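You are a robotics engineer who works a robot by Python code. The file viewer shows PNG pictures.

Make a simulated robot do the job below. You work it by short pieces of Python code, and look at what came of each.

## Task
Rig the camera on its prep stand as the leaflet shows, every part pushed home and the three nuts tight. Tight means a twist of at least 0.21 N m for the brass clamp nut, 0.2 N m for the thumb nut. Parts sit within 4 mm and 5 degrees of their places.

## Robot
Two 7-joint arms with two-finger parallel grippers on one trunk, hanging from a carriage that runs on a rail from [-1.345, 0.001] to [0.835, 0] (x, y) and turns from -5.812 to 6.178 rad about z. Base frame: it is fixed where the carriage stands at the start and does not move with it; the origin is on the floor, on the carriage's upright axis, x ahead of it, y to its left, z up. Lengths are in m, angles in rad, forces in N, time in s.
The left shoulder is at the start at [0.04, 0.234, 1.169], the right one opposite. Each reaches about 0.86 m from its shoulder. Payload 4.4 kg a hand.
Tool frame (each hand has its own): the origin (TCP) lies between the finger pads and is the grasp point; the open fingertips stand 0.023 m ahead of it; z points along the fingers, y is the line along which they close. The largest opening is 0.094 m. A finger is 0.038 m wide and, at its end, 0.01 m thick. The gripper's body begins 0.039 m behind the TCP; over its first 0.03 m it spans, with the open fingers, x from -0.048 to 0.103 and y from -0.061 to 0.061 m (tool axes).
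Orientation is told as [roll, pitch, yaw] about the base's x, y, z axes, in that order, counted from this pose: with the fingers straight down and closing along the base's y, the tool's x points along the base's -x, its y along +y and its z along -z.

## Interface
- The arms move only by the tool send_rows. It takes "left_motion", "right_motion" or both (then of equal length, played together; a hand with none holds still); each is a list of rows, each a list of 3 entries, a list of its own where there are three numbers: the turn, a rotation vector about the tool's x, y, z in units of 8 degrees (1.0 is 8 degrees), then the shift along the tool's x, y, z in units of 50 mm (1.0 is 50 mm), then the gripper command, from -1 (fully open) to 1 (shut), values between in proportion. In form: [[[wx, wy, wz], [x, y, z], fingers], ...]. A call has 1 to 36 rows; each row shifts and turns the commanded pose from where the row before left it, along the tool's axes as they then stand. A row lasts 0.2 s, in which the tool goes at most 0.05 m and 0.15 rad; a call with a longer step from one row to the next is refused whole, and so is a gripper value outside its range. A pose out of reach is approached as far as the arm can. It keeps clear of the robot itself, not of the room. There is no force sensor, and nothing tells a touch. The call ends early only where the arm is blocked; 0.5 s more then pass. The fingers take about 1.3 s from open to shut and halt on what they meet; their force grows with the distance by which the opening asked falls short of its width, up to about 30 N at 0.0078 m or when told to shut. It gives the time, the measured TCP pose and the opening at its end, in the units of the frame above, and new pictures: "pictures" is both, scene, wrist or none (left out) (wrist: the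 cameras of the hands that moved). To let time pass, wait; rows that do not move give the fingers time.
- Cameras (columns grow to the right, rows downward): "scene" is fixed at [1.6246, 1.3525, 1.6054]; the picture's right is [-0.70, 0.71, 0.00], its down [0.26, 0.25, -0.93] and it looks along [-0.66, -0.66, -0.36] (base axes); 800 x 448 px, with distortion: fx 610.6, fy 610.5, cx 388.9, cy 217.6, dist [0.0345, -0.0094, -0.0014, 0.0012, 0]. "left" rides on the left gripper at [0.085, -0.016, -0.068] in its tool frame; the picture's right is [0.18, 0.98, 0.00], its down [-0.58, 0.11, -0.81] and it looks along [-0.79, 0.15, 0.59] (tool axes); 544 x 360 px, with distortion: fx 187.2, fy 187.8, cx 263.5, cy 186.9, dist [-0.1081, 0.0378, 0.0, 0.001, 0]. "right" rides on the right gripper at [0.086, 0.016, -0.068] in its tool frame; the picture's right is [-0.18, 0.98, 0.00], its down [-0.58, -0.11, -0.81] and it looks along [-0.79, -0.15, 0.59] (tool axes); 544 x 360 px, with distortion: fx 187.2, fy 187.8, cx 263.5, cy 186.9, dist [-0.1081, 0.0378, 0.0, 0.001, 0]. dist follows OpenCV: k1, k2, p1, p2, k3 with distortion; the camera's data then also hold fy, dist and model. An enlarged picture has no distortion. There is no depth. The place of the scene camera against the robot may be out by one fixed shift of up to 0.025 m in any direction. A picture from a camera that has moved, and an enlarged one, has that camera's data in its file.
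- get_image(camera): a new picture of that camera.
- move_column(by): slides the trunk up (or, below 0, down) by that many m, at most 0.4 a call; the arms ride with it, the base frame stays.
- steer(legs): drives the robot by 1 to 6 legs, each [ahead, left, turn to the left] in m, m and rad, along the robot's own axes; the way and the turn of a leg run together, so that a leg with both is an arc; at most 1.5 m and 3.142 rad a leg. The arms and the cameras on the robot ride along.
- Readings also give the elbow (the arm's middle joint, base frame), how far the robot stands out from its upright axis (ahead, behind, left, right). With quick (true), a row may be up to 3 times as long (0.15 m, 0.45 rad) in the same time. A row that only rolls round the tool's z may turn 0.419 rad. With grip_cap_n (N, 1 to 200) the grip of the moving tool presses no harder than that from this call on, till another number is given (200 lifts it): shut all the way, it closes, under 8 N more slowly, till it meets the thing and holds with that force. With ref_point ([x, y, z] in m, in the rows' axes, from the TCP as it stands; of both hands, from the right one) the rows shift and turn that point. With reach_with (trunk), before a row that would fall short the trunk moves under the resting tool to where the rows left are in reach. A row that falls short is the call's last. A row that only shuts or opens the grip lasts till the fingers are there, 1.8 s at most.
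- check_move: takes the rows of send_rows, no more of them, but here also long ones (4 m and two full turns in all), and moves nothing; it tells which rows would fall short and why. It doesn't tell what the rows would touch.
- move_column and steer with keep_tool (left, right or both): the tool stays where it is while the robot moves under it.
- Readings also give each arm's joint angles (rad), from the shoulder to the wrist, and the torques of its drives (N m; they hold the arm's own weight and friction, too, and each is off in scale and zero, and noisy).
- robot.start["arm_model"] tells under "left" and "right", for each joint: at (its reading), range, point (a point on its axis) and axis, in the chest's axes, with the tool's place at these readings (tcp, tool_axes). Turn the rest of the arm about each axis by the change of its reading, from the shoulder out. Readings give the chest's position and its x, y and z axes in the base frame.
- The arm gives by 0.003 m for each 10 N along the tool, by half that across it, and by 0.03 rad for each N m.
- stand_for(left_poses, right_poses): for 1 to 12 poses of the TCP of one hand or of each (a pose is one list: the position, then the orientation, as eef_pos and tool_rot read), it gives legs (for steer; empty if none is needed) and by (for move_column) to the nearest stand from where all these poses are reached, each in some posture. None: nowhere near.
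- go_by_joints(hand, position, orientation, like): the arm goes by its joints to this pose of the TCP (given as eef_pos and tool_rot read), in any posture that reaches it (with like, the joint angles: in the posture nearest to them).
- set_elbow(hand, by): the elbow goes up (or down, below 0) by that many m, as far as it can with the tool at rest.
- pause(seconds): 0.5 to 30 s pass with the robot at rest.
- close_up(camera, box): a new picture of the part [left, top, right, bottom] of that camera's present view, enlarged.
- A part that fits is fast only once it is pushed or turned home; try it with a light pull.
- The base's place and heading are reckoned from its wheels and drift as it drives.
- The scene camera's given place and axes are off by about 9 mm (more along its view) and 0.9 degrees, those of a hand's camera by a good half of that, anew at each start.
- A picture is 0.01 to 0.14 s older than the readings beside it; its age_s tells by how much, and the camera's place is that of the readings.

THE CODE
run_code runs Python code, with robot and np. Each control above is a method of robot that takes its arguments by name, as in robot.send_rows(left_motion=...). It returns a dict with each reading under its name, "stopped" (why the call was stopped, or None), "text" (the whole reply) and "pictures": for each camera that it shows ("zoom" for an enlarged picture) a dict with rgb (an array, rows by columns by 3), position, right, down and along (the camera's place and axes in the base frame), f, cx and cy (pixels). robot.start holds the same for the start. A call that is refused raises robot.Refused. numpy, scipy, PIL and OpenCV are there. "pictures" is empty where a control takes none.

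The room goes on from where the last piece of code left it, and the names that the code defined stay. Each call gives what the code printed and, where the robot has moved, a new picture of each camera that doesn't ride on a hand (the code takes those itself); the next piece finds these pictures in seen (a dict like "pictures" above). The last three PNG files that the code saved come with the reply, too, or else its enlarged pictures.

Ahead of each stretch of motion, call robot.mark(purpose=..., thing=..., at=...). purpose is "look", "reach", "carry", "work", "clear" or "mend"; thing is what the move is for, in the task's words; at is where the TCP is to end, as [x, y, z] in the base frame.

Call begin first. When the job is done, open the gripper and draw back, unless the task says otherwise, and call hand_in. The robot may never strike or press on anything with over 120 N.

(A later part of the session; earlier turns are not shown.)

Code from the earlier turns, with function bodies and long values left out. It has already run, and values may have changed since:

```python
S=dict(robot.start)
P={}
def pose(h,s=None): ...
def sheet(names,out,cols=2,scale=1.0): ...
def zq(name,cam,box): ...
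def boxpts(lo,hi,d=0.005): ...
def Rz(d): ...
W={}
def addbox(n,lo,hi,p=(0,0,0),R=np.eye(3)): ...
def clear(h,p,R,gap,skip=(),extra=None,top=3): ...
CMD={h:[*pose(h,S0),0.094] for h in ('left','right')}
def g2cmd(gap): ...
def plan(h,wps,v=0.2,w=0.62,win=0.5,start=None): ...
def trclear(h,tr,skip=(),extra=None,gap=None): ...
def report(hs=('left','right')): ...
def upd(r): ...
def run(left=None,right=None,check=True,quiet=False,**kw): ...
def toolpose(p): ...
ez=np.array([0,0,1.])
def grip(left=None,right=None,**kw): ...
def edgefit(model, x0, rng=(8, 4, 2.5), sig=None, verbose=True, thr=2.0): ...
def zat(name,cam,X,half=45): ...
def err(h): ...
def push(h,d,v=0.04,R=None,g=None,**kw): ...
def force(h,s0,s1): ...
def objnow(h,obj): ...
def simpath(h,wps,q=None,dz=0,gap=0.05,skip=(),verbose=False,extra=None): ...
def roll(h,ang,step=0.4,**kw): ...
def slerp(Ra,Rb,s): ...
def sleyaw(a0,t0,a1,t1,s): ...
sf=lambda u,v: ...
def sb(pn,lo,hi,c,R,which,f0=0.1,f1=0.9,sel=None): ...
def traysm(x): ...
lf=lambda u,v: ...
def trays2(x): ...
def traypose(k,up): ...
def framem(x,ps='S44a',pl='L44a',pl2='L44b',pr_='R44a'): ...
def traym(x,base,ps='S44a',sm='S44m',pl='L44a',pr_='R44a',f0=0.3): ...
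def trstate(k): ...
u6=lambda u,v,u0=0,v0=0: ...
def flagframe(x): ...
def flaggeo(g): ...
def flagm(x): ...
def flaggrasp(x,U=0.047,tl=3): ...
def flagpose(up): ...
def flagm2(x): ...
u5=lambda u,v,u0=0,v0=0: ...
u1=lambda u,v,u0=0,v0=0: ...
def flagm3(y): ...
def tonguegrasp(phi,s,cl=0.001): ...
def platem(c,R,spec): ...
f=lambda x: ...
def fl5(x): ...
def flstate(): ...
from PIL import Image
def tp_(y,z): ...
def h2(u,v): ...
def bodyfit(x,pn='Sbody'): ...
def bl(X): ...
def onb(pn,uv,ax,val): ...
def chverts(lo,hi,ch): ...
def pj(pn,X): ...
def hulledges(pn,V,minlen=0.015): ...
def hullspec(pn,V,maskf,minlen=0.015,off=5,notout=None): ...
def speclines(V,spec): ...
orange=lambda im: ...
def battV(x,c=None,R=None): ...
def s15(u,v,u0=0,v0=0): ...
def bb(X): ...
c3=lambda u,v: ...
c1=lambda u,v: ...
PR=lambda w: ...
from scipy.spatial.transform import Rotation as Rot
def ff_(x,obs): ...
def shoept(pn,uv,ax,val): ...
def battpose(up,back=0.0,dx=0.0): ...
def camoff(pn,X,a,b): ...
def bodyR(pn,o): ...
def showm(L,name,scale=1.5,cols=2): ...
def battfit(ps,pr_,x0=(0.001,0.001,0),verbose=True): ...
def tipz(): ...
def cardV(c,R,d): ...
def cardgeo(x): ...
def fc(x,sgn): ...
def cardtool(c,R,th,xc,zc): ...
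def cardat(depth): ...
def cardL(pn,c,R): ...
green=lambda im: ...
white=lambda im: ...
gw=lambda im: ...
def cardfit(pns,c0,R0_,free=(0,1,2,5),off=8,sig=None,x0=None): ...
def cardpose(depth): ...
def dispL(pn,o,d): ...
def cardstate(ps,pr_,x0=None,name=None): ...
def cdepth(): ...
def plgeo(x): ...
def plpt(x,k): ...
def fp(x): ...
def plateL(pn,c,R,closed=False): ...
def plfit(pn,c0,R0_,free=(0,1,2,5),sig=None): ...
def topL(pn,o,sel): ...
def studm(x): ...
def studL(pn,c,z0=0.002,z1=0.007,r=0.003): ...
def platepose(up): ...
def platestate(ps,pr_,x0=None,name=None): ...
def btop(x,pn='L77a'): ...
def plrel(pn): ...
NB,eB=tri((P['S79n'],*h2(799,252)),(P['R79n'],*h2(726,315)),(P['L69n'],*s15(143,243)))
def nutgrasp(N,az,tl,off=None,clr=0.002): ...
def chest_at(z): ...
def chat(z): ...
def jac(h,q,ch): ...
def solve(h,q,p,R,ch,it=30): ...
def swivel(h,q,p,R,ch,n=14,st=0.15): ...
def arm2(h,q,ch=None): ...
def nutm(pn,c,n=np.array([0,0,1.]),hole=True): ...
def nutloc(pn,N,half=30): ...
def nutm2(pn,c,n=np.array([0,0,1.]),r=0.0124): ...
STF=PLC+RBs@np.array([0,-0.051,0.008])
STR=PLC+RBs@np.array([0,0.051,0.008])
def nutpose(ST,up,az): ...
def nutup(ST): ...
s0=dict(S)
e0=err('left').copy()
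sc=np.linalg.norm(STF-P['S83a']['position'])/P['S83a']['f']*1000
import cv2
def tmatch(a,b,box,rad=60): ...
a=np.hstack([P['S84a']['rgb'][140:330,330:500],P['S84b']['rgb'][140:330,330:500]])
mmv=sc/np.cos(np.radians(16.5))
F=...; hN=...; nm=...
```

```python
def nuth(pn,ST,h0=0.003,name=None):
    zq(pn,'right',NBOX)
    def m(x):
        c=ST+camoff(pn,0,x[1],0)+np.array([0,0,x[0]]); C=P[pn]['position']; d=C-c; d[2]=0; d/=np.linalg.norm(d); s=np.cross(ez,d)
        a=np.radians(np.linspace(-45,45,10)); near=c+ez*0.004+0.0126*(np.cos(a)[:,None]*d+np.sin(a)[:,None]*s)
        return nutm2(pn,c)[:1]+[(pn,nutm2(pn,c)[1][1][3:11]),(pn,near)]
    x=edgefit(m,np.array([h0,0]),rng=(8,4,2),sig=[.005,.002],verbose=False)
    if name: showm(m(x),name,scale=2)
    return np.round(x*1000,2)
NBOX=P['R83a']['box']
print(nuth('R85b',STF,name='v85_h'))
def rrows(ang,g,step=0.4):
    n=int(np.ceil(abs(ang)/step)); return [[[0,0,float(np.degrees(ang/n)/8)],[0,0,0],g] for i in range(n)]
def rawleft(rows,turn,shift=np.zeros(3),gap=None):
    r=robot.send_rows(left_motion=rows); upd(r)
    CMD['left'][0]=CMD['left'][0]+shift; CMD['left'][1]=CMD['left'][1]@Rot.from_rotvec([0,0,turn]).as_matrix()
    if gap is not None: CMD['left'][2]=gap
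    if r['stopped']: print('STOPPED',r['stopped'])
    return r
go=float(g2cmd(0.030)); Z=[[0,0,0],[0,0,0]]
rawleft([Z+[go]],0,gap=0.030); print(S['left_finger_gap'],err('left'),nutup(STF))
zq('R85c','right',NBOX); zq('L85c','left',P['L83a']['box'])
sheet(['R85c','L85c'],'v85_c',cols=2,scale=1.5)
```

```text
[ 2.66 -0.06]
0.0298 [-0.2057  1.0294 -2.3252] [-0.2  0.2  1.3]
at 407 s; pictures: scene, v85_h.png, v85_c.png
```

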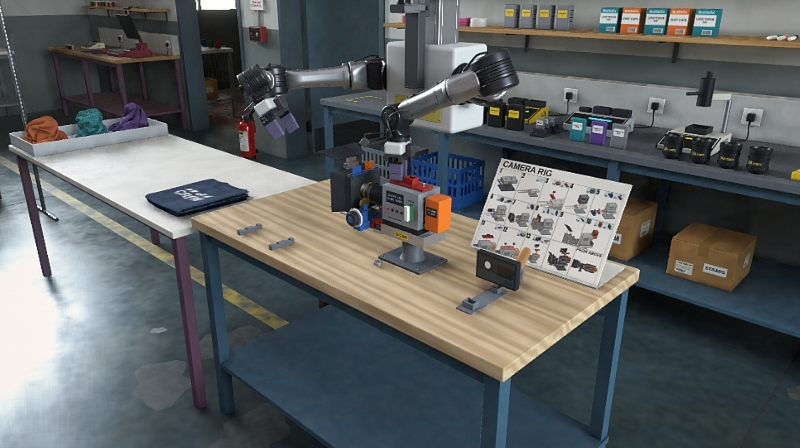

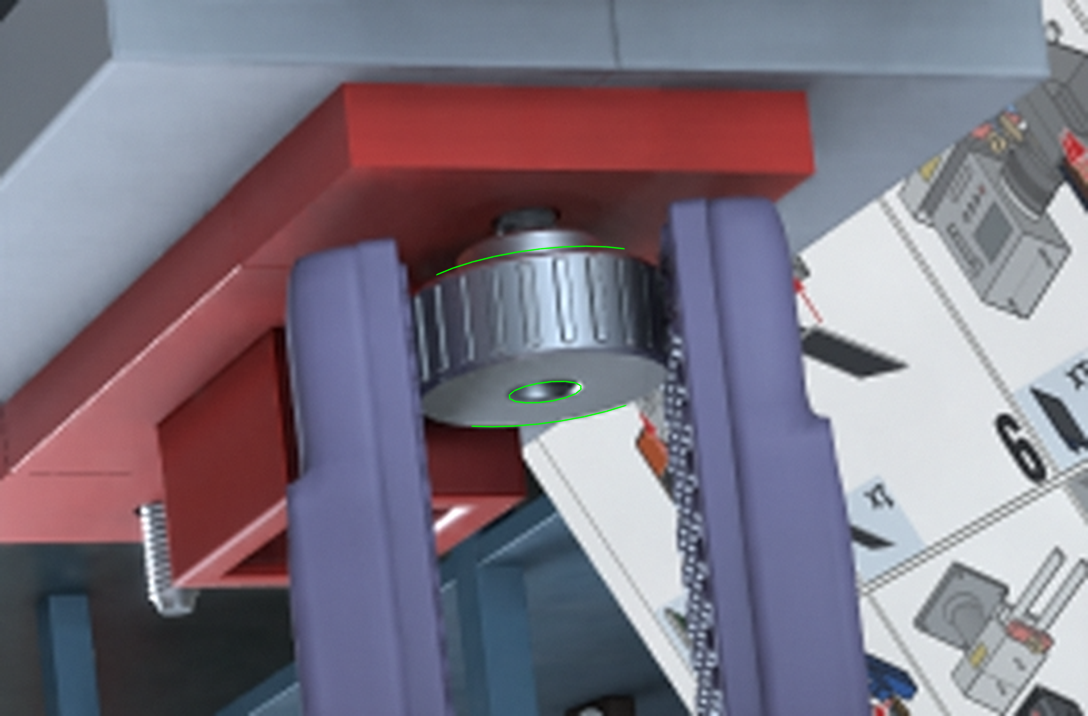

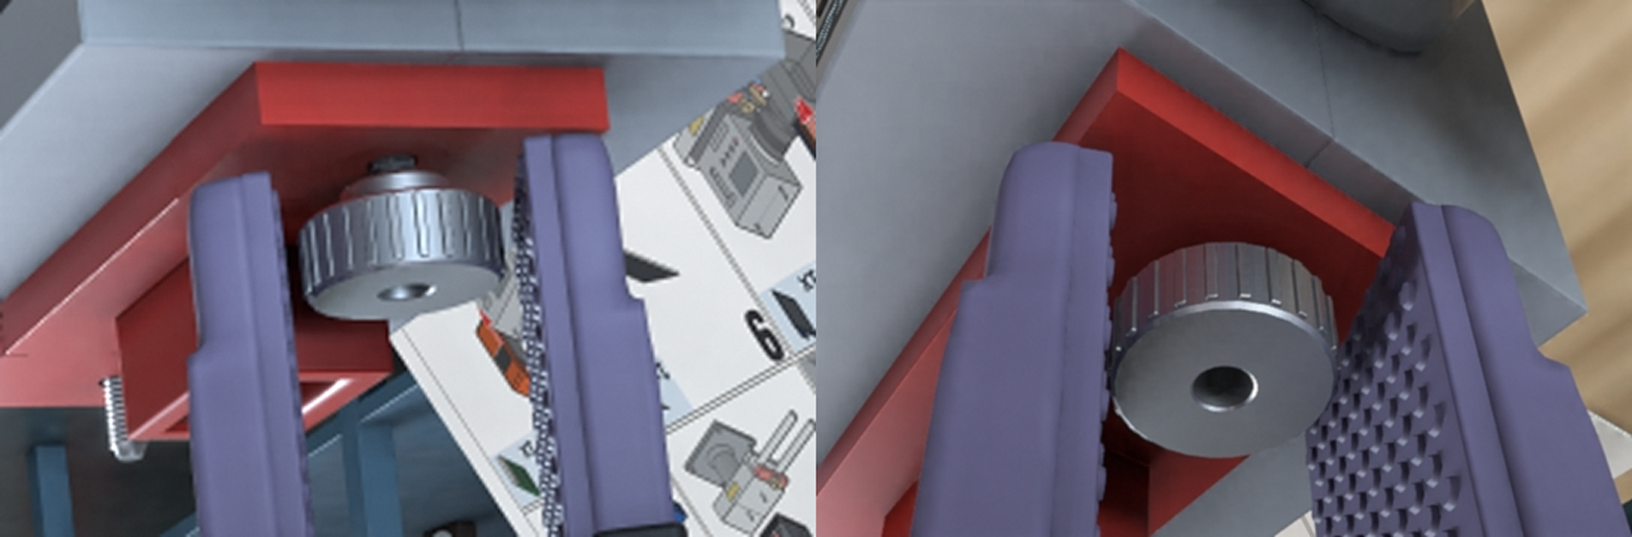

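```python
def nstroke(ST,back=5.5,fwd=5.5,dz=0.0,opened=False,tag='x',gopen=0.030):
    go=float(g2cmd(gopen)); rows=[] if opened else [Z+[go]]
    rows+=rrows(-back,go)
    if dz: rows+=[[[0,0,0],[0,0,-dz/0.05],go]]
    rows+=[Z+[1.0]]+rrows(fwd,1.0)
    rawleft(rows,fwd-back,np.array([0,0,dz]),gap=0.0)
    print('t %.1f'%S['clock'],'q7 %.2f'%S['left_joint angles'][6],'tq7',S['left_joint torques'][6],'gap',S['left_finger_gap'],'err',np.round(err('left'),1),'hand',nutup(ST),'nut h',nuth('R'+tag,ST))
nstroke(STF,opened=True,tag='86a')
zq('L86a','left',P['L83a']['box']); sheet(['R86a','L86a'],'v86_a',cols=2,scale=1.5)
```

```text
t 414.3 q7 -2.75 tq7 0.35 gap 0.0238 err [ 0.3  1.  -3.2] hand [0.4 0.1 0.4] nut h [ 2.33 -0.59]
at 414 s; pictures: scene, v86_a.png
```

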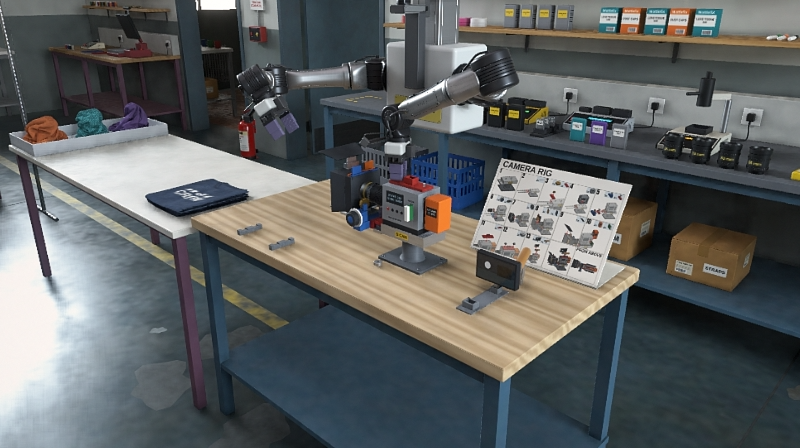

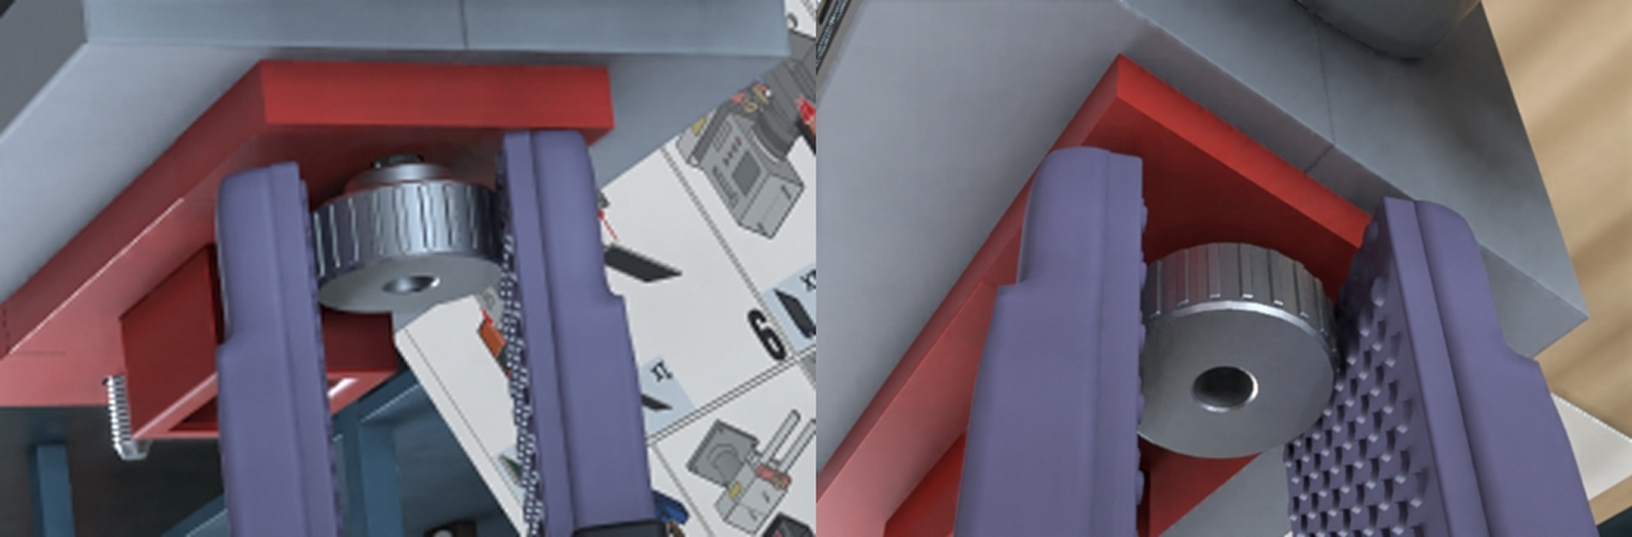

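```python
mmR=np.linalg.norm(STF-P['R85b']['position'])/P['R85b']['f']*1000/np.cos(np.radians(16)); print(mmR)
def relh(ref,pn,nb,pb):
    a=tmatch(ref,pn,nb,25); b=tmatch(ref,pn,pb,25); return np.round((a[:2]-b[:2])*mmR,2),a[2]
NBX=[235,172,310,218]; PBX=[150,25,230,95]
print(relh('R85b','R86a',NBX,PBX))
nstroke(STF,tag='86b',dz=-0.0004); print(relh('R85b','R86b',NBX,PBX))
nstroke(STF,tag='86c',dz=-0.0004); print(relh('R85b','R86c',NBX,PBX))
zq('L86c','left',P['L83a']['box']); sheet(['R86b','R86c'],'v86_b',cols=2,scale=1.5)
```

```text
0.2059633570395904
(array([-0.12, -0.77]), np.float64(0.96))
t 421.9 q7 -2.76 tq7 0.3 gap 0.0237 err [ 0.   1.3 -3.5] hand [ 0.1  0.3 -0.3] nut h [1.44 0.96]
(array([-0.2 , -1.66]), np.float64(0.92))
t 430.5 q7 -2.75 tq7 0.24 gap 0.0237 err [-0.   1.  -3.2] hand [-0.   0.1 -0.4] nut h [2.52 0.28]
(array([-0.24, -2.57]), np.float64(0.88))
at 431 s; pictures: scene, v86_b.png
```

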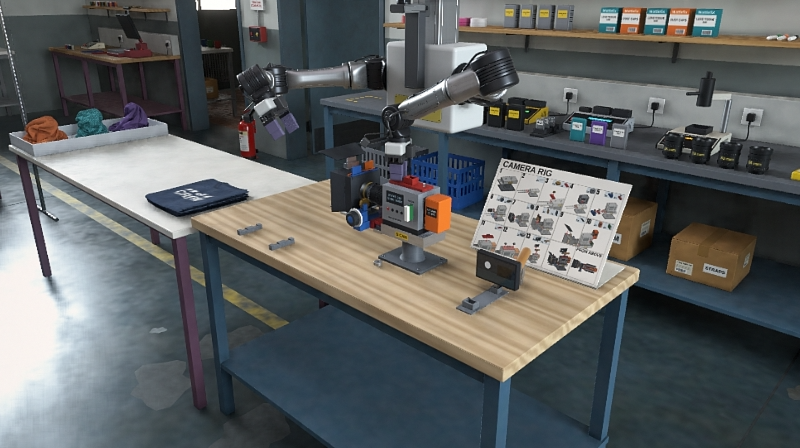

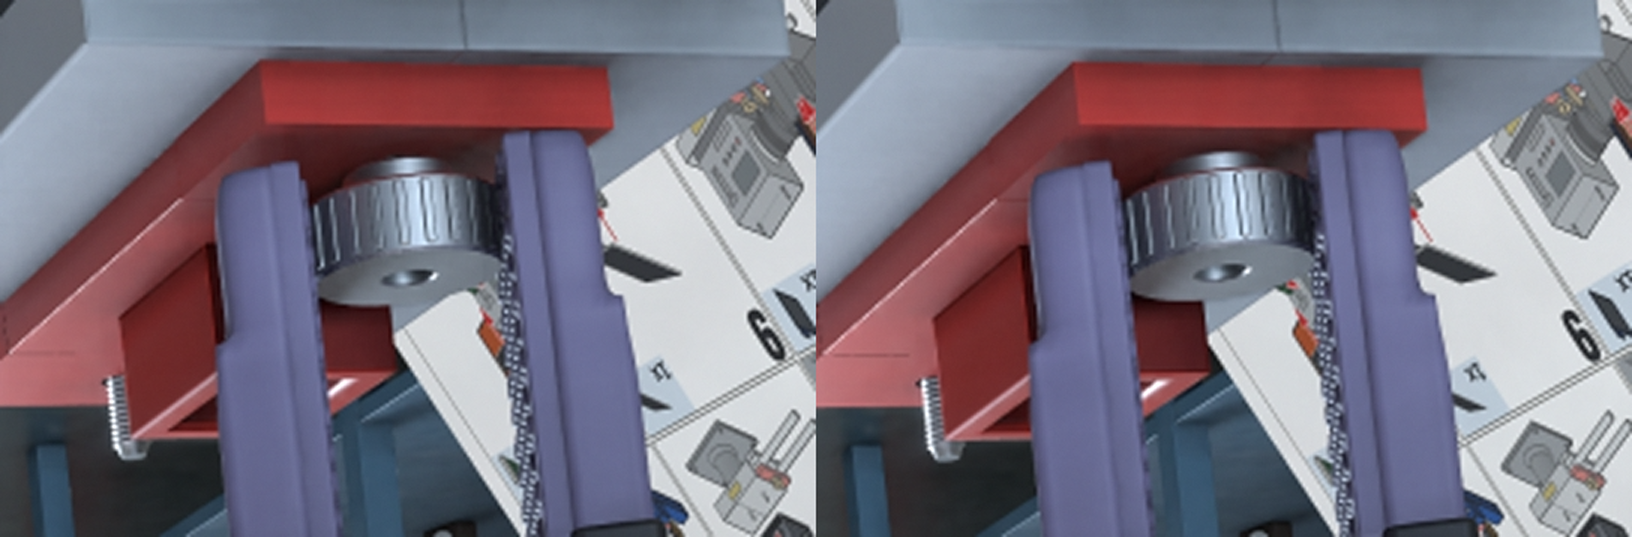

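```python
nstroke(STF,back=5.5,fwd=3.2,tag='87a')
def tq7(n=8):
    v=[]
    for i in range(n):
        r=robot.get_image(camera='left') if False else None
    return S['left_joint torques'][6]
def tighten(angs,tag):
    out=[]
    for k,a in enumerate(angs):
        rawleft(rrows(a,1.0,step=0.3),a)
        zq('L%s%d'%(tag,k),'left',KBOX)
        Rerr=Rot.from_matrix(CMD['left'][1].T@pose('left')[1]).as_rotvec()
        print('q7 %.2f'%S['left_joint angles'][6],'tq7',S['left_joint torques'][6],'lag mrad %.1f'%(Rerr[2]*1000),'gap',S['left_finger_gap']); out.append(S['left_joint torques'][6])
        if out[-1]<-0.02 and len(out)>1 and out[-2]<0.02: break
    return out
KBOX=[245,128,305,168]
o=tighten([0.6,0.6,0.55,0.55],'87k')
sheet(['L87k%d'%k for k in range(len(o))],'v87_k',cols=2,scale=1.2)
```

```text
t 436.8 q7 -0.45 tq7 0.08 gap 0.0237 err [-0.1  1.  -0.8] hand [-0.2 -0.8  2. ] nut h [ 2.66 -1.64]
q7 -1.04 tq7 -0.1 lag mrad -8.1 gap 0.0237
q7 -1.65 tq7 0.03 lag mrad -6.8 gap 0.0237
q7 -2.21 tq7 0.15 lag mrad -4.9 gap 0.0234
q7 -2.75 tq7 0.02 lag mrad -1.9 gap 0.0234
at 441 s; pictures: scene, v87_k.png
```

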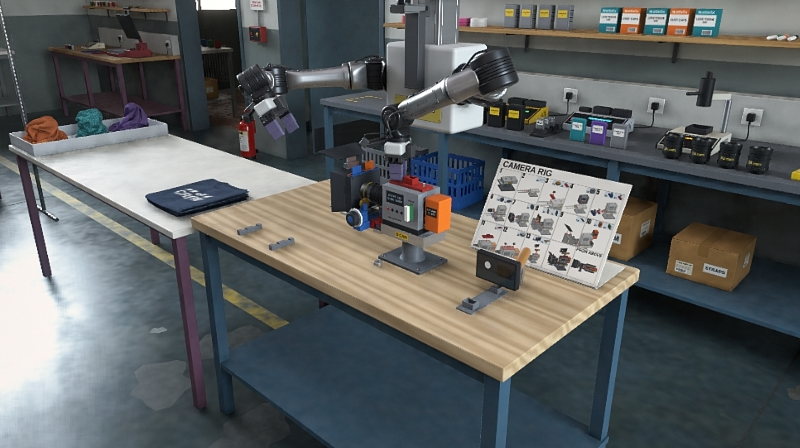

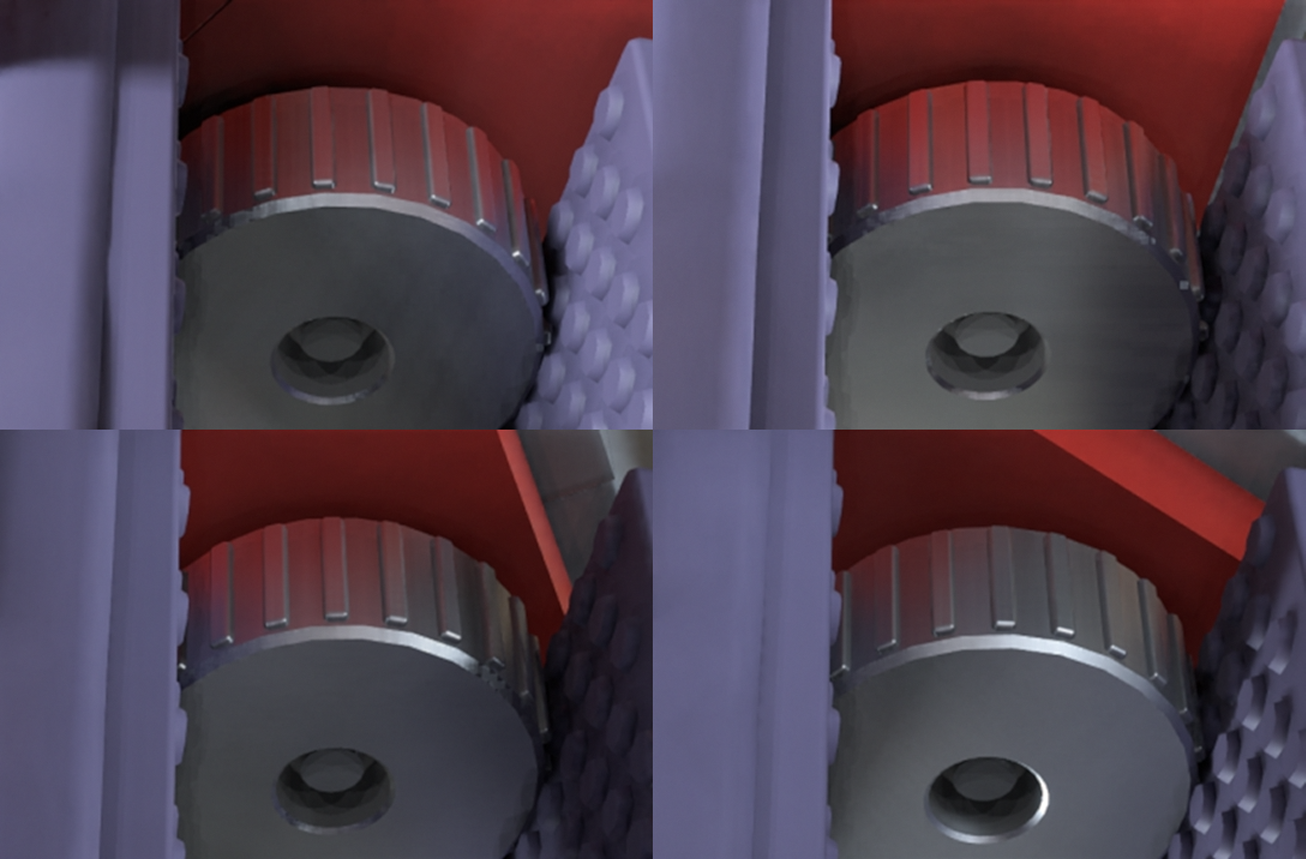

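```python
v=[]
for i in range(8):
    r=robot.get_image(camera='left'); v.append((r.get('left_joint torques') or [None]*7)[6])
print(v,r.get('clock'))
zq('R87b','right',NBOX); print(relh('R85b','R87b',NBX,PBX), relh('R86c','R87b',[235,160,310,206],PBX))
Image.fromarray(P['R87b']['rgb']).resize((1088,716),Image.LANCZOS).save('v87_r.png')
```

```text
[None, None, None, None, None, None, None, None] None
(array([-0.33, -3.09]), np.float64(0.83)) (array([-0.07, -0.36]), np.float64(0.94))
at 441 s; pictures: v87_r.png
```

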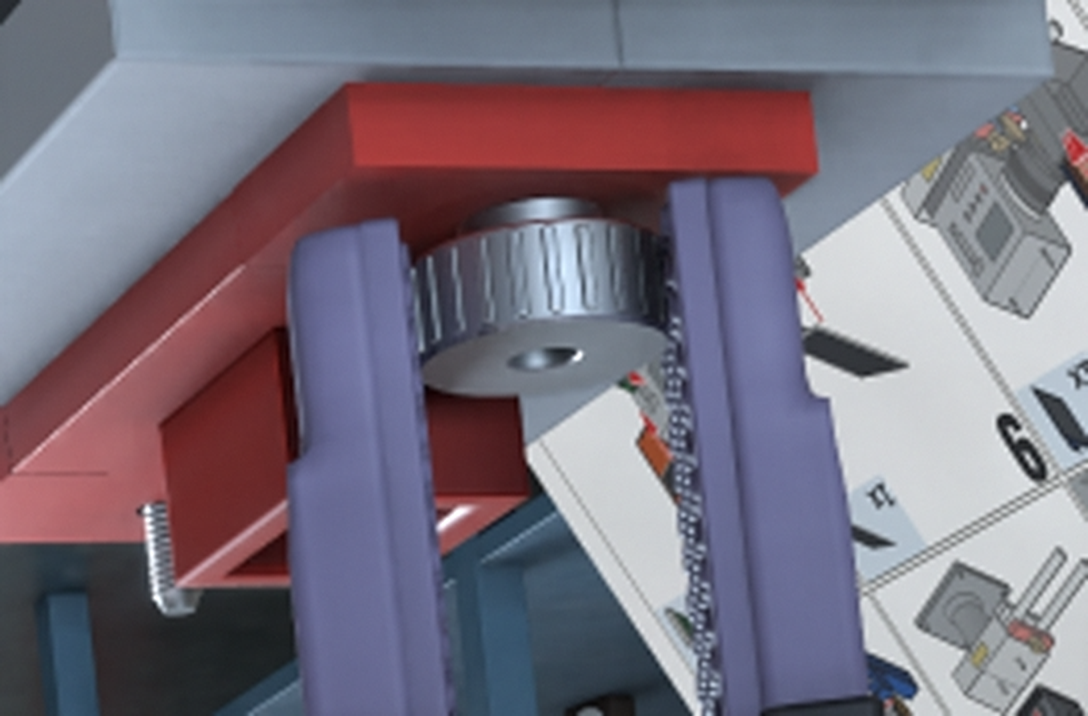

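```python
def tqavg(n=6):
    v=[];l=[]
    for i in range(n):
        r=robot.pause(seconds=0.5); upd(r); v.append(S['left_joint torques'][6]); l.append(S['left_joint angles'][6])
    print(v,'mean %.3f sd %.3f'%(np.mean(v),np.std(v)),'q7',l); return np.mean(v)
ta=tqavg(8)
print(S['text'][:1500])
```

```text
[0.29, 0.22, 0.26, 0.28, 0.35, 0.25, 0.11, 0.3] mean 0.258 sd 0.066 q7 [-2.754, -2.756, -2.756, -2.756, -2.756, -2.756, -2.758, -2.758]
clock: 444.8
left_eef_pos: [0.3656, 0.1756, 1.1199]
left_tool_rot: [0.006, -0.009, 2.004]
left_finger_gap: 0.0232
left_joint angles: [1.95, 0.723, -2.194, 2.328, 1.543, -1.121, -2.758]
left_joint torques: [13.85, -2.09, 5.18, -0.16, -0.29, -0.11, 0.3]
left_elbow: [0.321, 0.4634, 1.4271]
right_eef_pos: [0.5411, -0.1414, 1.2307]
right_tool_rot: [-0.006, -0.572, 2.047]
right_finger_gap: 0.0894
right_joint angles: [1.497, 0.679, -1.368, 1.566, 2.035, -1.489, -1.152]
right_joint torques: [24.32, 0.66, 8.66, -0.71, 0.61, 0.35, 0.08]
right_elbow: [0.3487, -0.4439, 1.3165]
trunk travel left (down, up): [-0.471, 0.299]
robot x, y, heading: [-0.0012, -0.0038, 0.001]
stands out: [0.643, 0.094, 0.543, 0.523]
chest position: [0.0005, -0.0001, 1.3348]
chest axes: [[1.0, 0.0, 0.0], [0.0, 1.0, 0.0], [0.0, 0.0, 1.0]]
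at 445 s; pictures: scene
```

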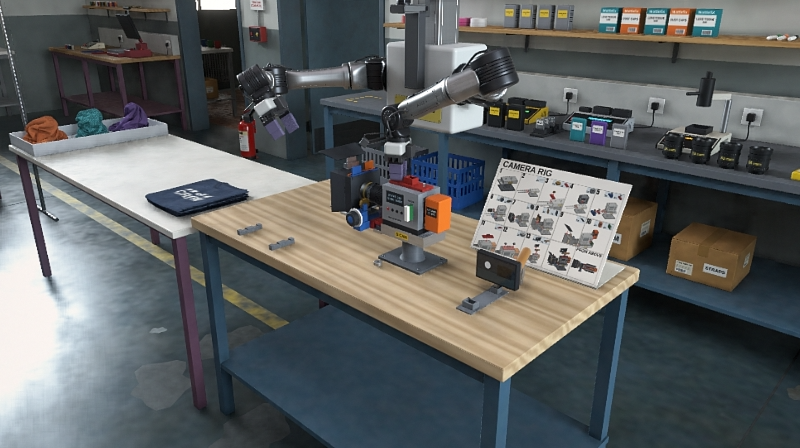

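```python
addbox('nutF',[-.013,-.013,0],[.013,.013,.0145],p=STF)
ch=chat(S['chest position'][2])
def atj3(h,q,p,R,ch,j3):
    qs=swivel(h,q,p,R,ch,n=10,st=0.08)
    return min(qs,key=lambda x:abs(x[2]-j3)) if qs else None
NB2=NB+np.array([-0.0003,-0.0008,0])
for az in (-30,-15,0,15):
    row=[]
    for tl in (15,22,30,38):
        pg,Rg,zt=nutgrasp(NB2,az,tl)
        q=atj3('left',np.array([1.35,0.45,-2.15,1.35,1.9,-1.1,-2.3+np.radians(az)]),pg,Rg,ch,-2.13)
        if q is None: row.append('X'); continue
        a=arm2('left',q,ch); c_=clear('left',pg,Rg,0.04,skip=('table','nutB'))[0]
        row.append('%d: j3 %.2f j7 %.2f arm %.0f %s hand %.0f %s|'%(tl,q[2],q[6],a[0]*1000,a[1],c_[0],c_[1]))
    print(az,' '.join(row))
```

```text
-30 15: j3 -2.15 j7 -2.59 arm 10 body hand 1 foot| 22: j3 -2.12 j7 -2.66 arm 20 body hand 4 foot| 30: j3 -2.11 j7 -2.73 arm 23 wheel2 hand 8 foot| 38: j3 -2.11 j7 -2.81 arm 21 body hand 11 foot|
-15 15: j3 -2.11 j7 -2.39 arm 10 body hand 2 foot| 22: j3 -2.13 j7 -2.49 arm 22 body hand 6 foot| 30: j3 -2.15 j7 -2.59 arm 32 body hand 10 foot| 38: j3 -2.14 j7 -2.68 arm 27 body hand 14 foot|
0 15: j3 -2.13 j7 -2.18 arm 11 body hand 5 foot| 22: j3 -2.13 j7 -2.30 arm 22 body hand 9 foot| 30: j3 -2.15 j7 -2.43 arm 31 body hand 14 foot| 38: j3 -2.13 j7 -2.53 arm 26 body hand 19 foot|
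15 15: j3 -2.15 j7 -1.96 arm 10 body hand 2 foot| 22: j3 -2.14 j7 -2.11 arm 20 card hand 6 foot| 30: j3 -2.14 j7 -2.26 arm 28 body hand 10 foot| 38: j3 -2.12 j7 -2.38 arm 30 body hand 14 foot|
at 445 s; pictures: none, as the robot has not moved
```

```python
pGB2,RGB2,zt=nutgrasp(NB2,0,30,off=0.012,clr=0.002); print(pGB2,zt)
robot.mark(purpose='clear',thing='thumb nut',at=[0.366,0.174,1.16])
rawleft([Z+[float(g2cmd(0.031))]],0,gap=0.031); print(S['left_finger_gap'])
pl,Rl=CMD['left'][0].copy(),CMD['left'][1].copy(); az0=np.degrees(np.arctan2(Rl[1,0],Rl[0,0])); print(az0)
e=np.array([-1.5,0.5,-2.0])/1000
wl=[dict(p=pl+np.array([0,0,0.035]),R=Rl,g=0.031,v=0.1),dict(p=np.array([0.47,0.18,1.15]),R=sleyaw(az0,0,0,-30,0.55),g=0.04),dict(p=np.array([0.525,0.186,1.05]),R=sleyaw(az0,0,0,-30,0.95),g=0.04),dict(p=pGB2-e-RGB2[:,2]*0.10,R=RGB2,g=0.04),dict(p=pGB2-e-RGB2[:,2]*0.045,R=RGB2,g=0.04,v=0.12)]
trl=plan('left',wl); cl=trclear('left',trl[2:]); print(len(trl),cl)
q=None
for d in wl:
    q,inf=simpath('left',[(d['p'],d['R'])],q=q); print(np.round(q,2),inf,arm2('left',q))
robot.mark(purpose='reach',thing='thumb nut',at=list(pGB2))
run(left=trl[:len(trl)])
qn=np.array(S['left_joint angles']); q2,inf=simpath('left',[(pGB2,RGB2)]); print(arm2('left',qn),np.round(q2,2),arm2('left',q2))
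zat('L88a','left',NB2+np.array([0,0,0.01]),half=50)
x=edgefit(lambda x:nutm2('L88a',NB2+np.r_[x,0]),np.zeros(2),rng=(10,5,3),sig=[.003,.003])
zq('S88f','scene',P['S83a']['box'])
showm(nutm2('L88a',NB2+np.r_[x,0])+nutm2('S88f',STF),'v88_n',scale=1.2)
```

```text
[0.4646 0.1855 0.8814] 0.01895854811567262
0.0313
-65.34448949733918
19 [(17.5, 'psock', 0, [-0.019, -0.021, 0.023]), (18.4, 'nutF', 0, [0.005, 0.016, 0.023]), (22.6, 'bstudF', 0, [0.0, 0.016, 0.023]), (32.6, 'nutB', 16, [0.019, -0.02, 0.023])]
[ 2.03  0.74 -2.16  2.35  1.64 -1.16 -2.79] {'err': 0.0, 'lim': 0.17, 'j6': 1.16, 'arm': (0.169, 'psock'), 'trav': 0.3} (0.1525951805659071, 'psock')
[ 1.89  0.59 -2.09  1.83  1.92 -1.42 -2.56] {'err': 0.0, 'lim': 0.24, 'j6': 1.2, 'arm': (0.177, 'leaflet'), 'trav': 1.6} (0.17830743598797688, 'nutF')
[ 1.6   0.48 -2.06  1.37  2.05 -1.49 -2.44] {'err': 0.0, 'lim': 0.47, 'j6': 1.43, 'arm': (0.142, 'body'), 'trav': 1.2} (0.15476998169069184, 'body')
[ 1.43  0.45 -2.01  1.27  1.98 -1.43 -2.44] {'err': 0.0, 'lim': 0.52, 'j6': 1.43, 'arm': (0.079, 'body'), 'trav': 0.5} (0.0934256871450132, 'body')
[ 1.34  0.47 -2.01  1.29  1.91 -1.36 -2.41] {'err': 0.0, 'lim': 0.55, 'j6': 1.36, 'arm': (0.037, 'body'), 'trav': 0.3} (0.053380136341103515, 'body')
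t 449.8 rows 19
left p [0.4876 0.1857 0.9202] err mm [-1.   0.7 -2.2] rot mrad [-4.3  1.4 -2.1] gap 0.0393 
   q [1.382, 0.44, -2.11, 1.286, 1.988, -1.3, -2.438] tq [19.11, 1.74, 5.24, 0.31, 0.46, -0.38, 0.36] elb [0.3795, 0.3697, 1.255]
(0.05847020465305337, 'body') [ 1.3   0.45 -2.08  1.29  1.91 -1.26 -2.41] (0.02484244362663915, 'body')
fit [-0.0006  0.0004] med|r| [1.1, 0.4, 0.3, 0.2]
at 450 s; pictures: scene, v88_n.png
```

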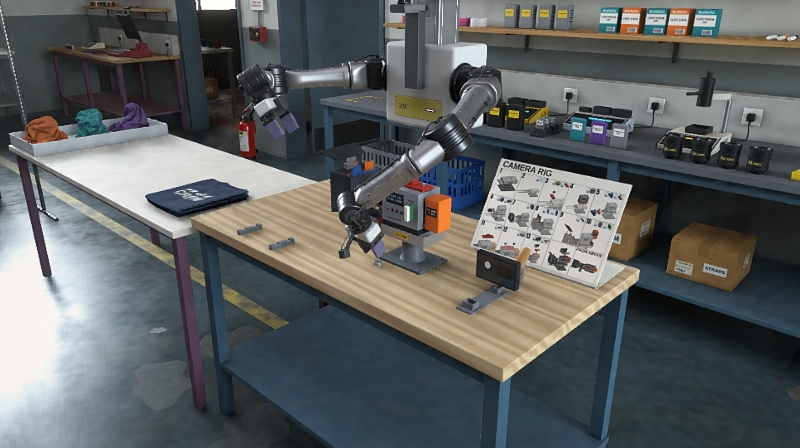

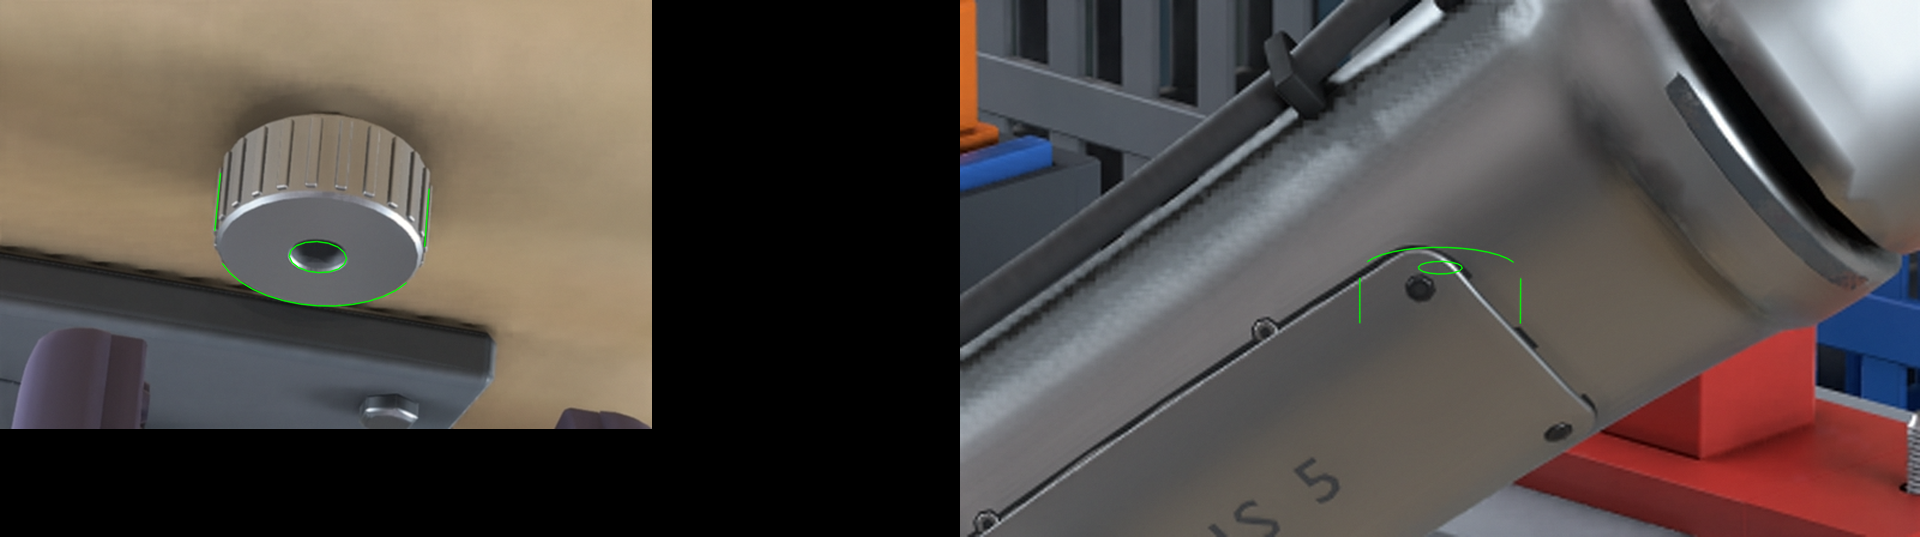

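```python
NB3=NB2+np.r_[x,0]*0.7; pGB2,RGB2,zt=nutgrasp(NB3,0,30,off=0.012,clr=0.0022)
e=err('left')/1000; Rerr=pose('left')[1]@CMD['left'][1].T
run(left=plan('left',[dict(p=pGB2-e,R=Rerr.T@RGB2,g=0.038,v=0.06)]))
qn=np.array(S['left_joint angles']); print(arm2('left',qn),np.round((pose('left')[0]-pGB2)*1000,1))
zat('L89a','left',NB3+np.array([0,0,0.01]),half=55); zat('S89a','scene',NB3+np.array([0,0,0.012]),half=14); zat('R89a','right',NB3+np.array([0,0,0.012]),half=20)
x=edgefit(lambda x:nutm2('L89a',NB3+np.r_[x,0]),np.zeros(2),rng=(10,5,3),sig=[.003,.003])
pt_,Rt_=toolpose(P['L89a']); print('nut in tool',np.round(Rt_.T@(NB3+np.r_[x,0]+ez*0.009-pt_)*1000,1))
showm(nutm2('L89a',NB3+np.r_[x,0])+nutm2('S89a',NB3)+nutm2('R89a',NB3),'v89_n',scale=1.2)
```

```text
t 451.6 rows 7
left p [0.4641 0.1854 0.8812] err mm [-1.2 -0.  -2.9] rot mrad [-0.9 10.8  3.5] gap 0.0384 
   q [1.311, 0.438, -2.115, 1.286, 1.944, -1.246, -2.416] tq [18.75, 1.1, 4.89, 0.37, 0.48, -0.49, 0.28] elb [0.3748, 0.3723, 1.2317]
(0.027679458237780924, 'body') [-0.2 -0.4 -0.4]
fit [0.0015 0.0005] med|r| [0.6, 0.8, 0.0, 0.4]
nut in tool [12.9 -0.8 18. ]
at 452 s; pictures: scene, v89_n.png
```

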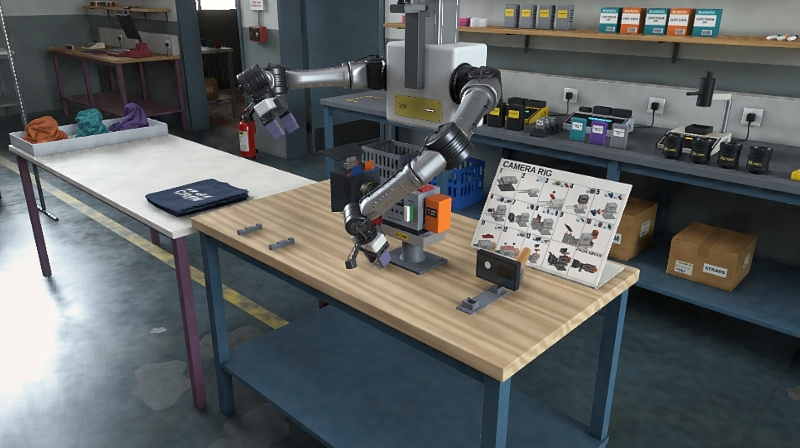

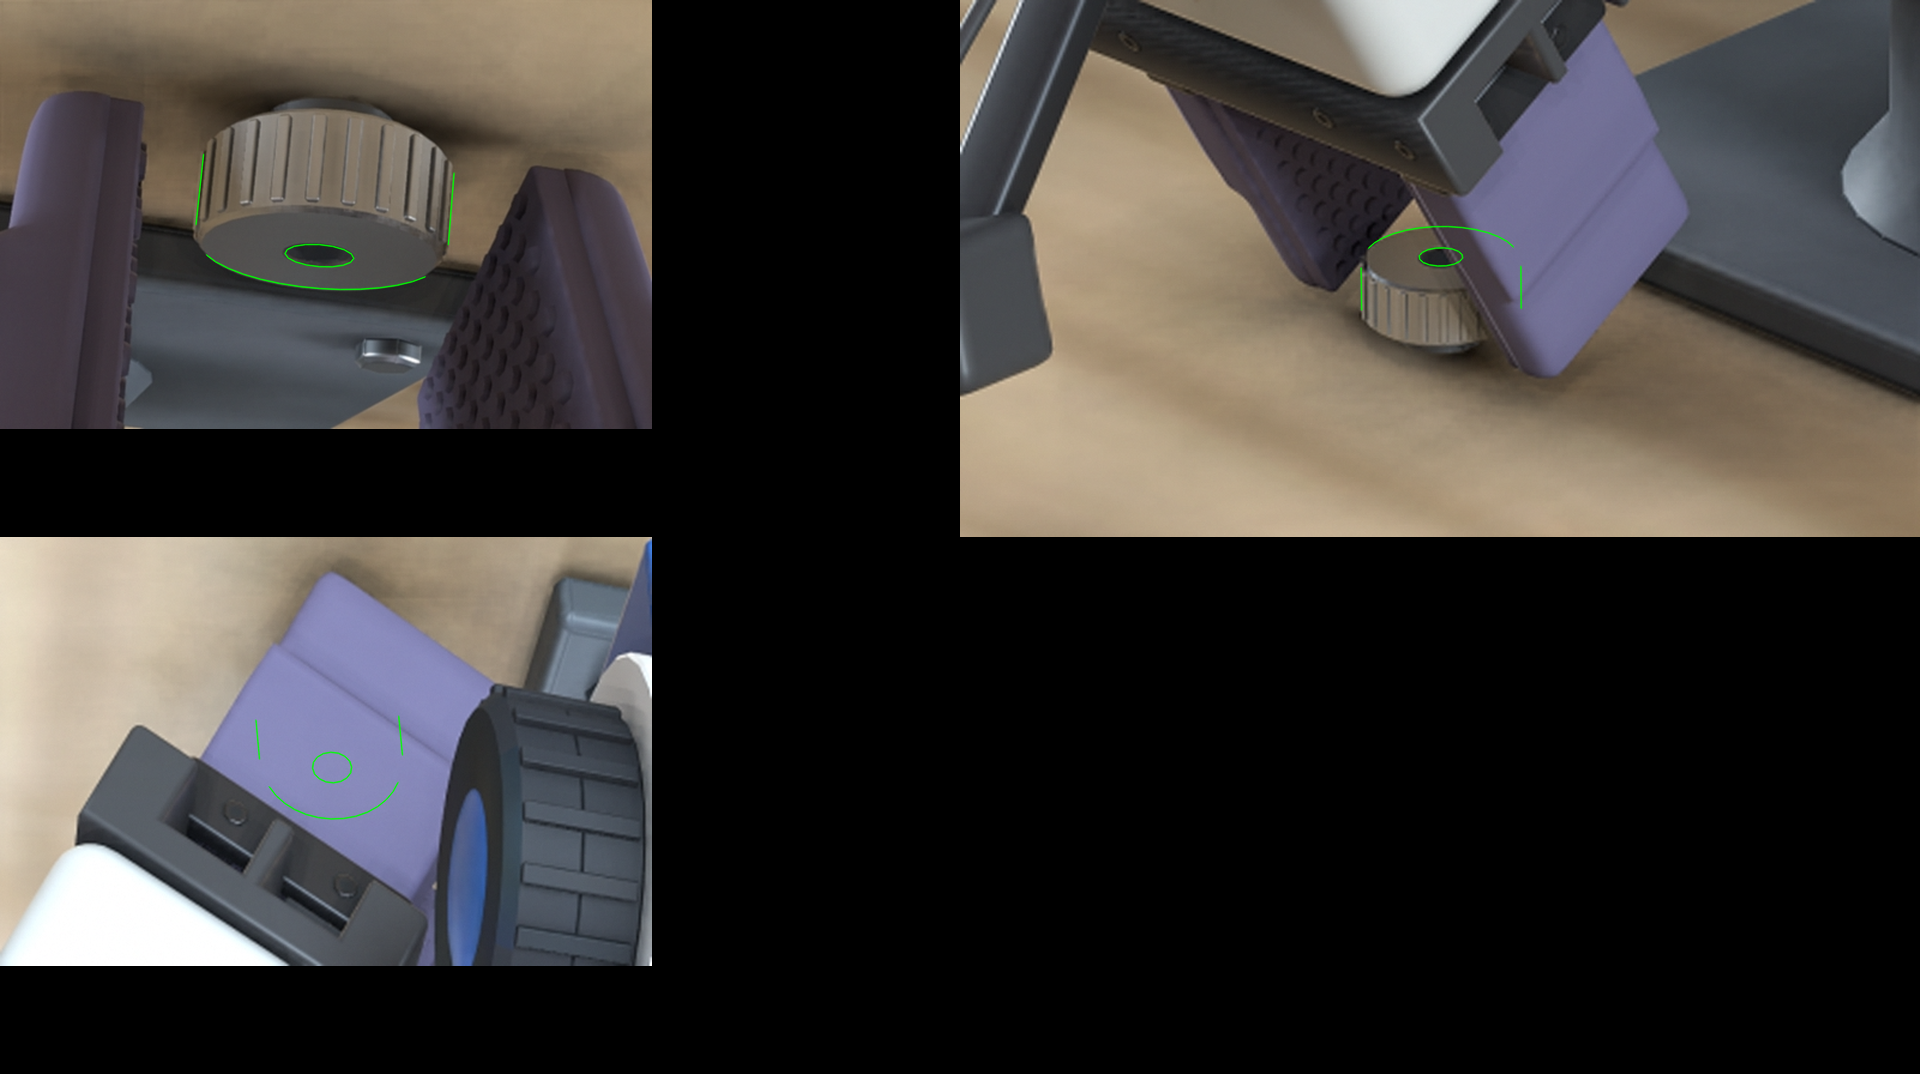

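```python
grip(left=0.0)
zq('L89b','left',P['L89a']['box']); zq('S89b','scene',P['S89a']['box'])
x=edgefit(lambda x:nutm2('L89b',NB3+np.r_[x,0])[:2],np.array([0.0012,0]),rng=(10,5,3),sig=[.003,.003])
pt_,Rt_=toolpose(P['L89b']); xx=np.array([x[0]*0.4,x[1],0]); NOBJ=(Rt_.T@(NB3+xx-pt_),Rt_.T@Rz(0)); print('nut in tool',np.round(NOBJ[0]*1000,1),np.round(NOBJ[1],3))
print(tmatch('S89a','S89b',[335,240,400,295],10))
showm(nutm2('L89b',NB3+np.r_[x,0])+nutm2('S89b',NB3),'v89_n2',scale=1.2)
```

```text
grip t 452.2 None 0.0235 0.0894
fit [0.0019 0.0005] med|r| [0.5, 0.7]
nut in tool [16.4 -0.3 26.4] [[ 0.865  0.004 -0.502]
 [ 0.007 -1.     0.002]
 [-0.502 -0.005 -0.865]]
[-2.09 -0.86  0.88]
at 452 s; pictures: scene, v89_n2.png
```

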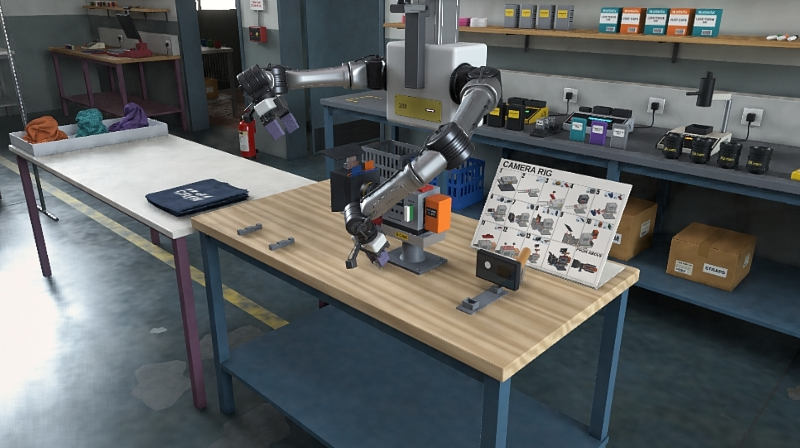

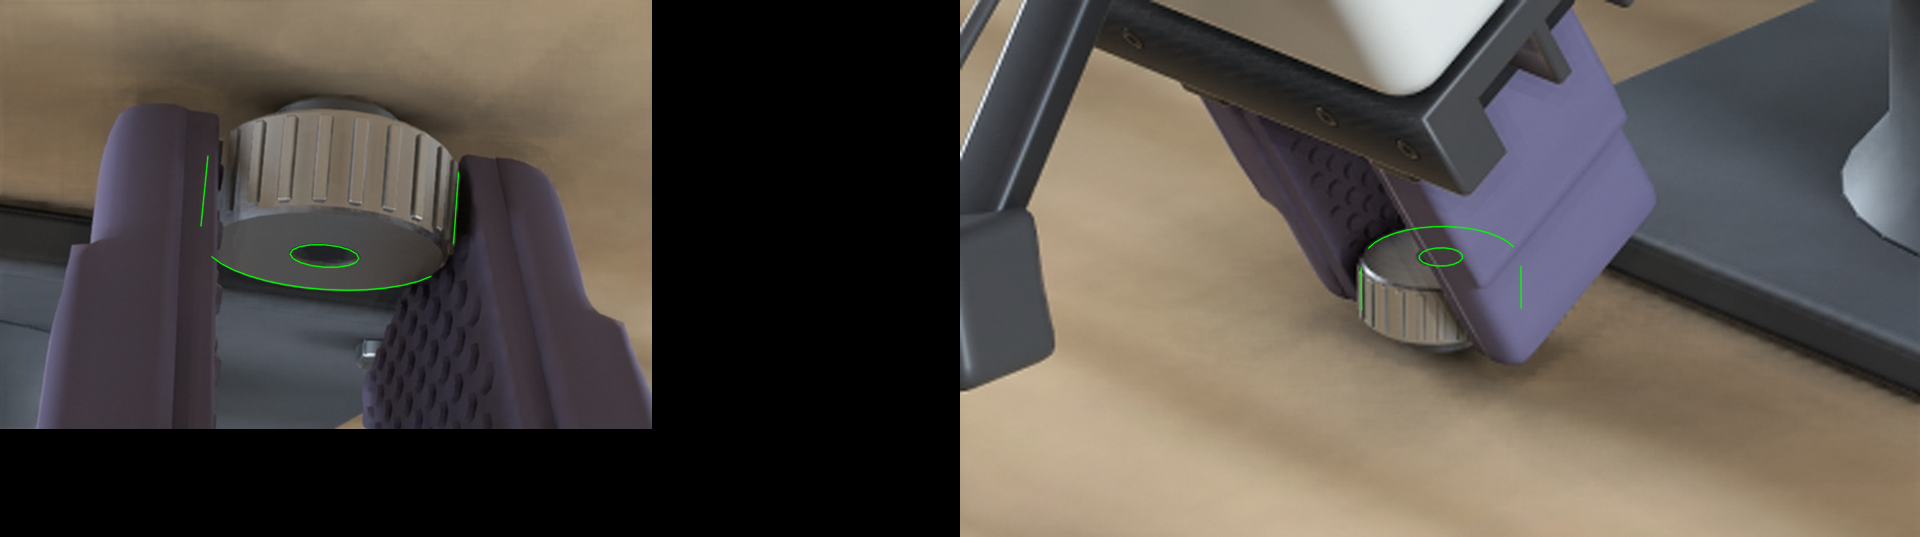

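```python
W.pop('nutB',None)
azR=90
ph,Rh=nutpose(STR,0.017,azR)
p0,R0_=CMD['left'][0].copy(),CMD['left'][1].copy()
e=np.array([-0.6,1.0,-1.6])/1000
wl=[dict(p=p0+np.array([0.008,0,0.025]),R=R0_,g=0.0,v=0.08),dict(p=p0-R0_[:,2]*0.10,R=R0_,g=0.0,v=0.16),dict(p=np.array([0.515,0.21,1.10]),R=sleyaw(0,-30,90,-30,0.25),g=0.0),dict(p=np.array([0.45,0.255,1.175]),R=sleyaw(0,-30,90,-30,0.65),g=0.0),dict(p=ph+np.array([0.008,0,0.022]),R=slerp(R0_,Rh,0.98),g=0.0),dict(p=ph-e,R=Rh,g=0.0,v=0.06)]
trl=plan('left',wl,w=0.7)
ex_=np.array([NOBJ[0]+NOBJ[1]@q for q in boxpts([-0.01,-0.01,0],[0.01,0.01,0.014],0.005)])
cl=trclear('left',trl[2:],extra=ex_,gap=0.024); print(len(trl),cl)
q=None
for d in wl+[dict(zip('pR',nutpose(STR,0.004,azR)))]:
    q,inf=simpath('left',[(d['p'],d['R'])],q=q); print(np.round(q,2),inf['err'],inf['lim'],arm2('left',q))
print(clear('left',*nutpose(STR,0.003,azR),0.032))
```

```text
20 [(6.9, 'bstudR', 17, [0.016, -0.0, 0.026]), (18.6, 'plate', 17, [0.012, 0.01, 0.029]), (20.3, 'psock', 17, [-0.01, -0.012, 0.023]), (26.9, 'body', 17, [0.012, 0.01, 0.029])]
[ 1.35  0.46 -2.09  1.33  1.94 -1.29 -2.4 ] 0.0 0.48 (0.04473057465522698, 'body')
[ 1.43  0.45 -2.02  1.27  1.98 -1.43 -2.43] 0.0 0.51 (0.09504175968438475, 'body')
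[ 1.63  0.66 -1.94  1.49  2.14 -1.46 -2.05] 0.0 0.54 (0.1744303678556548, 'body')
[ 1.78  1.03 -1.9   1.89  2.15 -1.28 -1.41] 0.0 0.58 (0.18606932772544854, 'body')
[ 1.8   1.34 -1.93  2.26  1.9  -1.04 -0.81] 0.0 0.26 (0.15518606310435762, 'bstudR')
[ 1.75  1.35 -1.94  2.28  1.83 -0.99 -0.77] 0.0 0.23 (0.1358068281422338, 'bstudR')
[ 1.71  1.35 -1.95  2.27  1.8  -0.96 -0.78] 0.0 0.24 (0.12290891834591294, 'bstudR')
[(4.6, 'plate', [0.019, -0.023, 0.023]), (7.7, 'psock', [-0.019, -0.016, 0.023]), (12.4, 'bstudR', [0.014, -0.016, 0.023])]
at 452 s; pictures: none, as the robot has not moved
```

```python
robot.mark(purpose='carry',thing='thumb nut',at=list(nutpose(STR,0.005,azR)[0]))
run(left=trl)
zat('S90a','scene',STR+np.array([0,0,0.014]),half=13); zat('R90a','right',STR+np.array([0,0,0.014]),half=18); zat('L90a','left',STR+np.array([0,0,0.016]),half=70)
c,Rn=objnow('left',NOBJ); print(np.round((c-STR)*1000,1),np.round(Rn[:,2],4))
showm(sum([nutm2(pn,c)+studL(pn,STR,0.001,0.010) for pn in ('S90a','R90a','L90a')],[]),'v90_a',scale=1.2)
```

```text
t 456.7 rows 20
left p [0.3659 0.2738 1.1415] err mm [-0.6 -0.6 -2.6] rot mrad [-4.7  5.   0.7] gap 0.0234 
   q [1.95, 1.332, -2.168, 2.281, 1.871, -0.935, -0.798] tq [9.13, -4.87, 5.91, 0.27, 0.39, 0.56, 0.33] elb [0.1524, 0.5939, 1.3567]
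[-0.3 -1.8 16.5] [0.0044 0.0051 1.    ]
at 457 s; pictures: scene, v90_a.png
```

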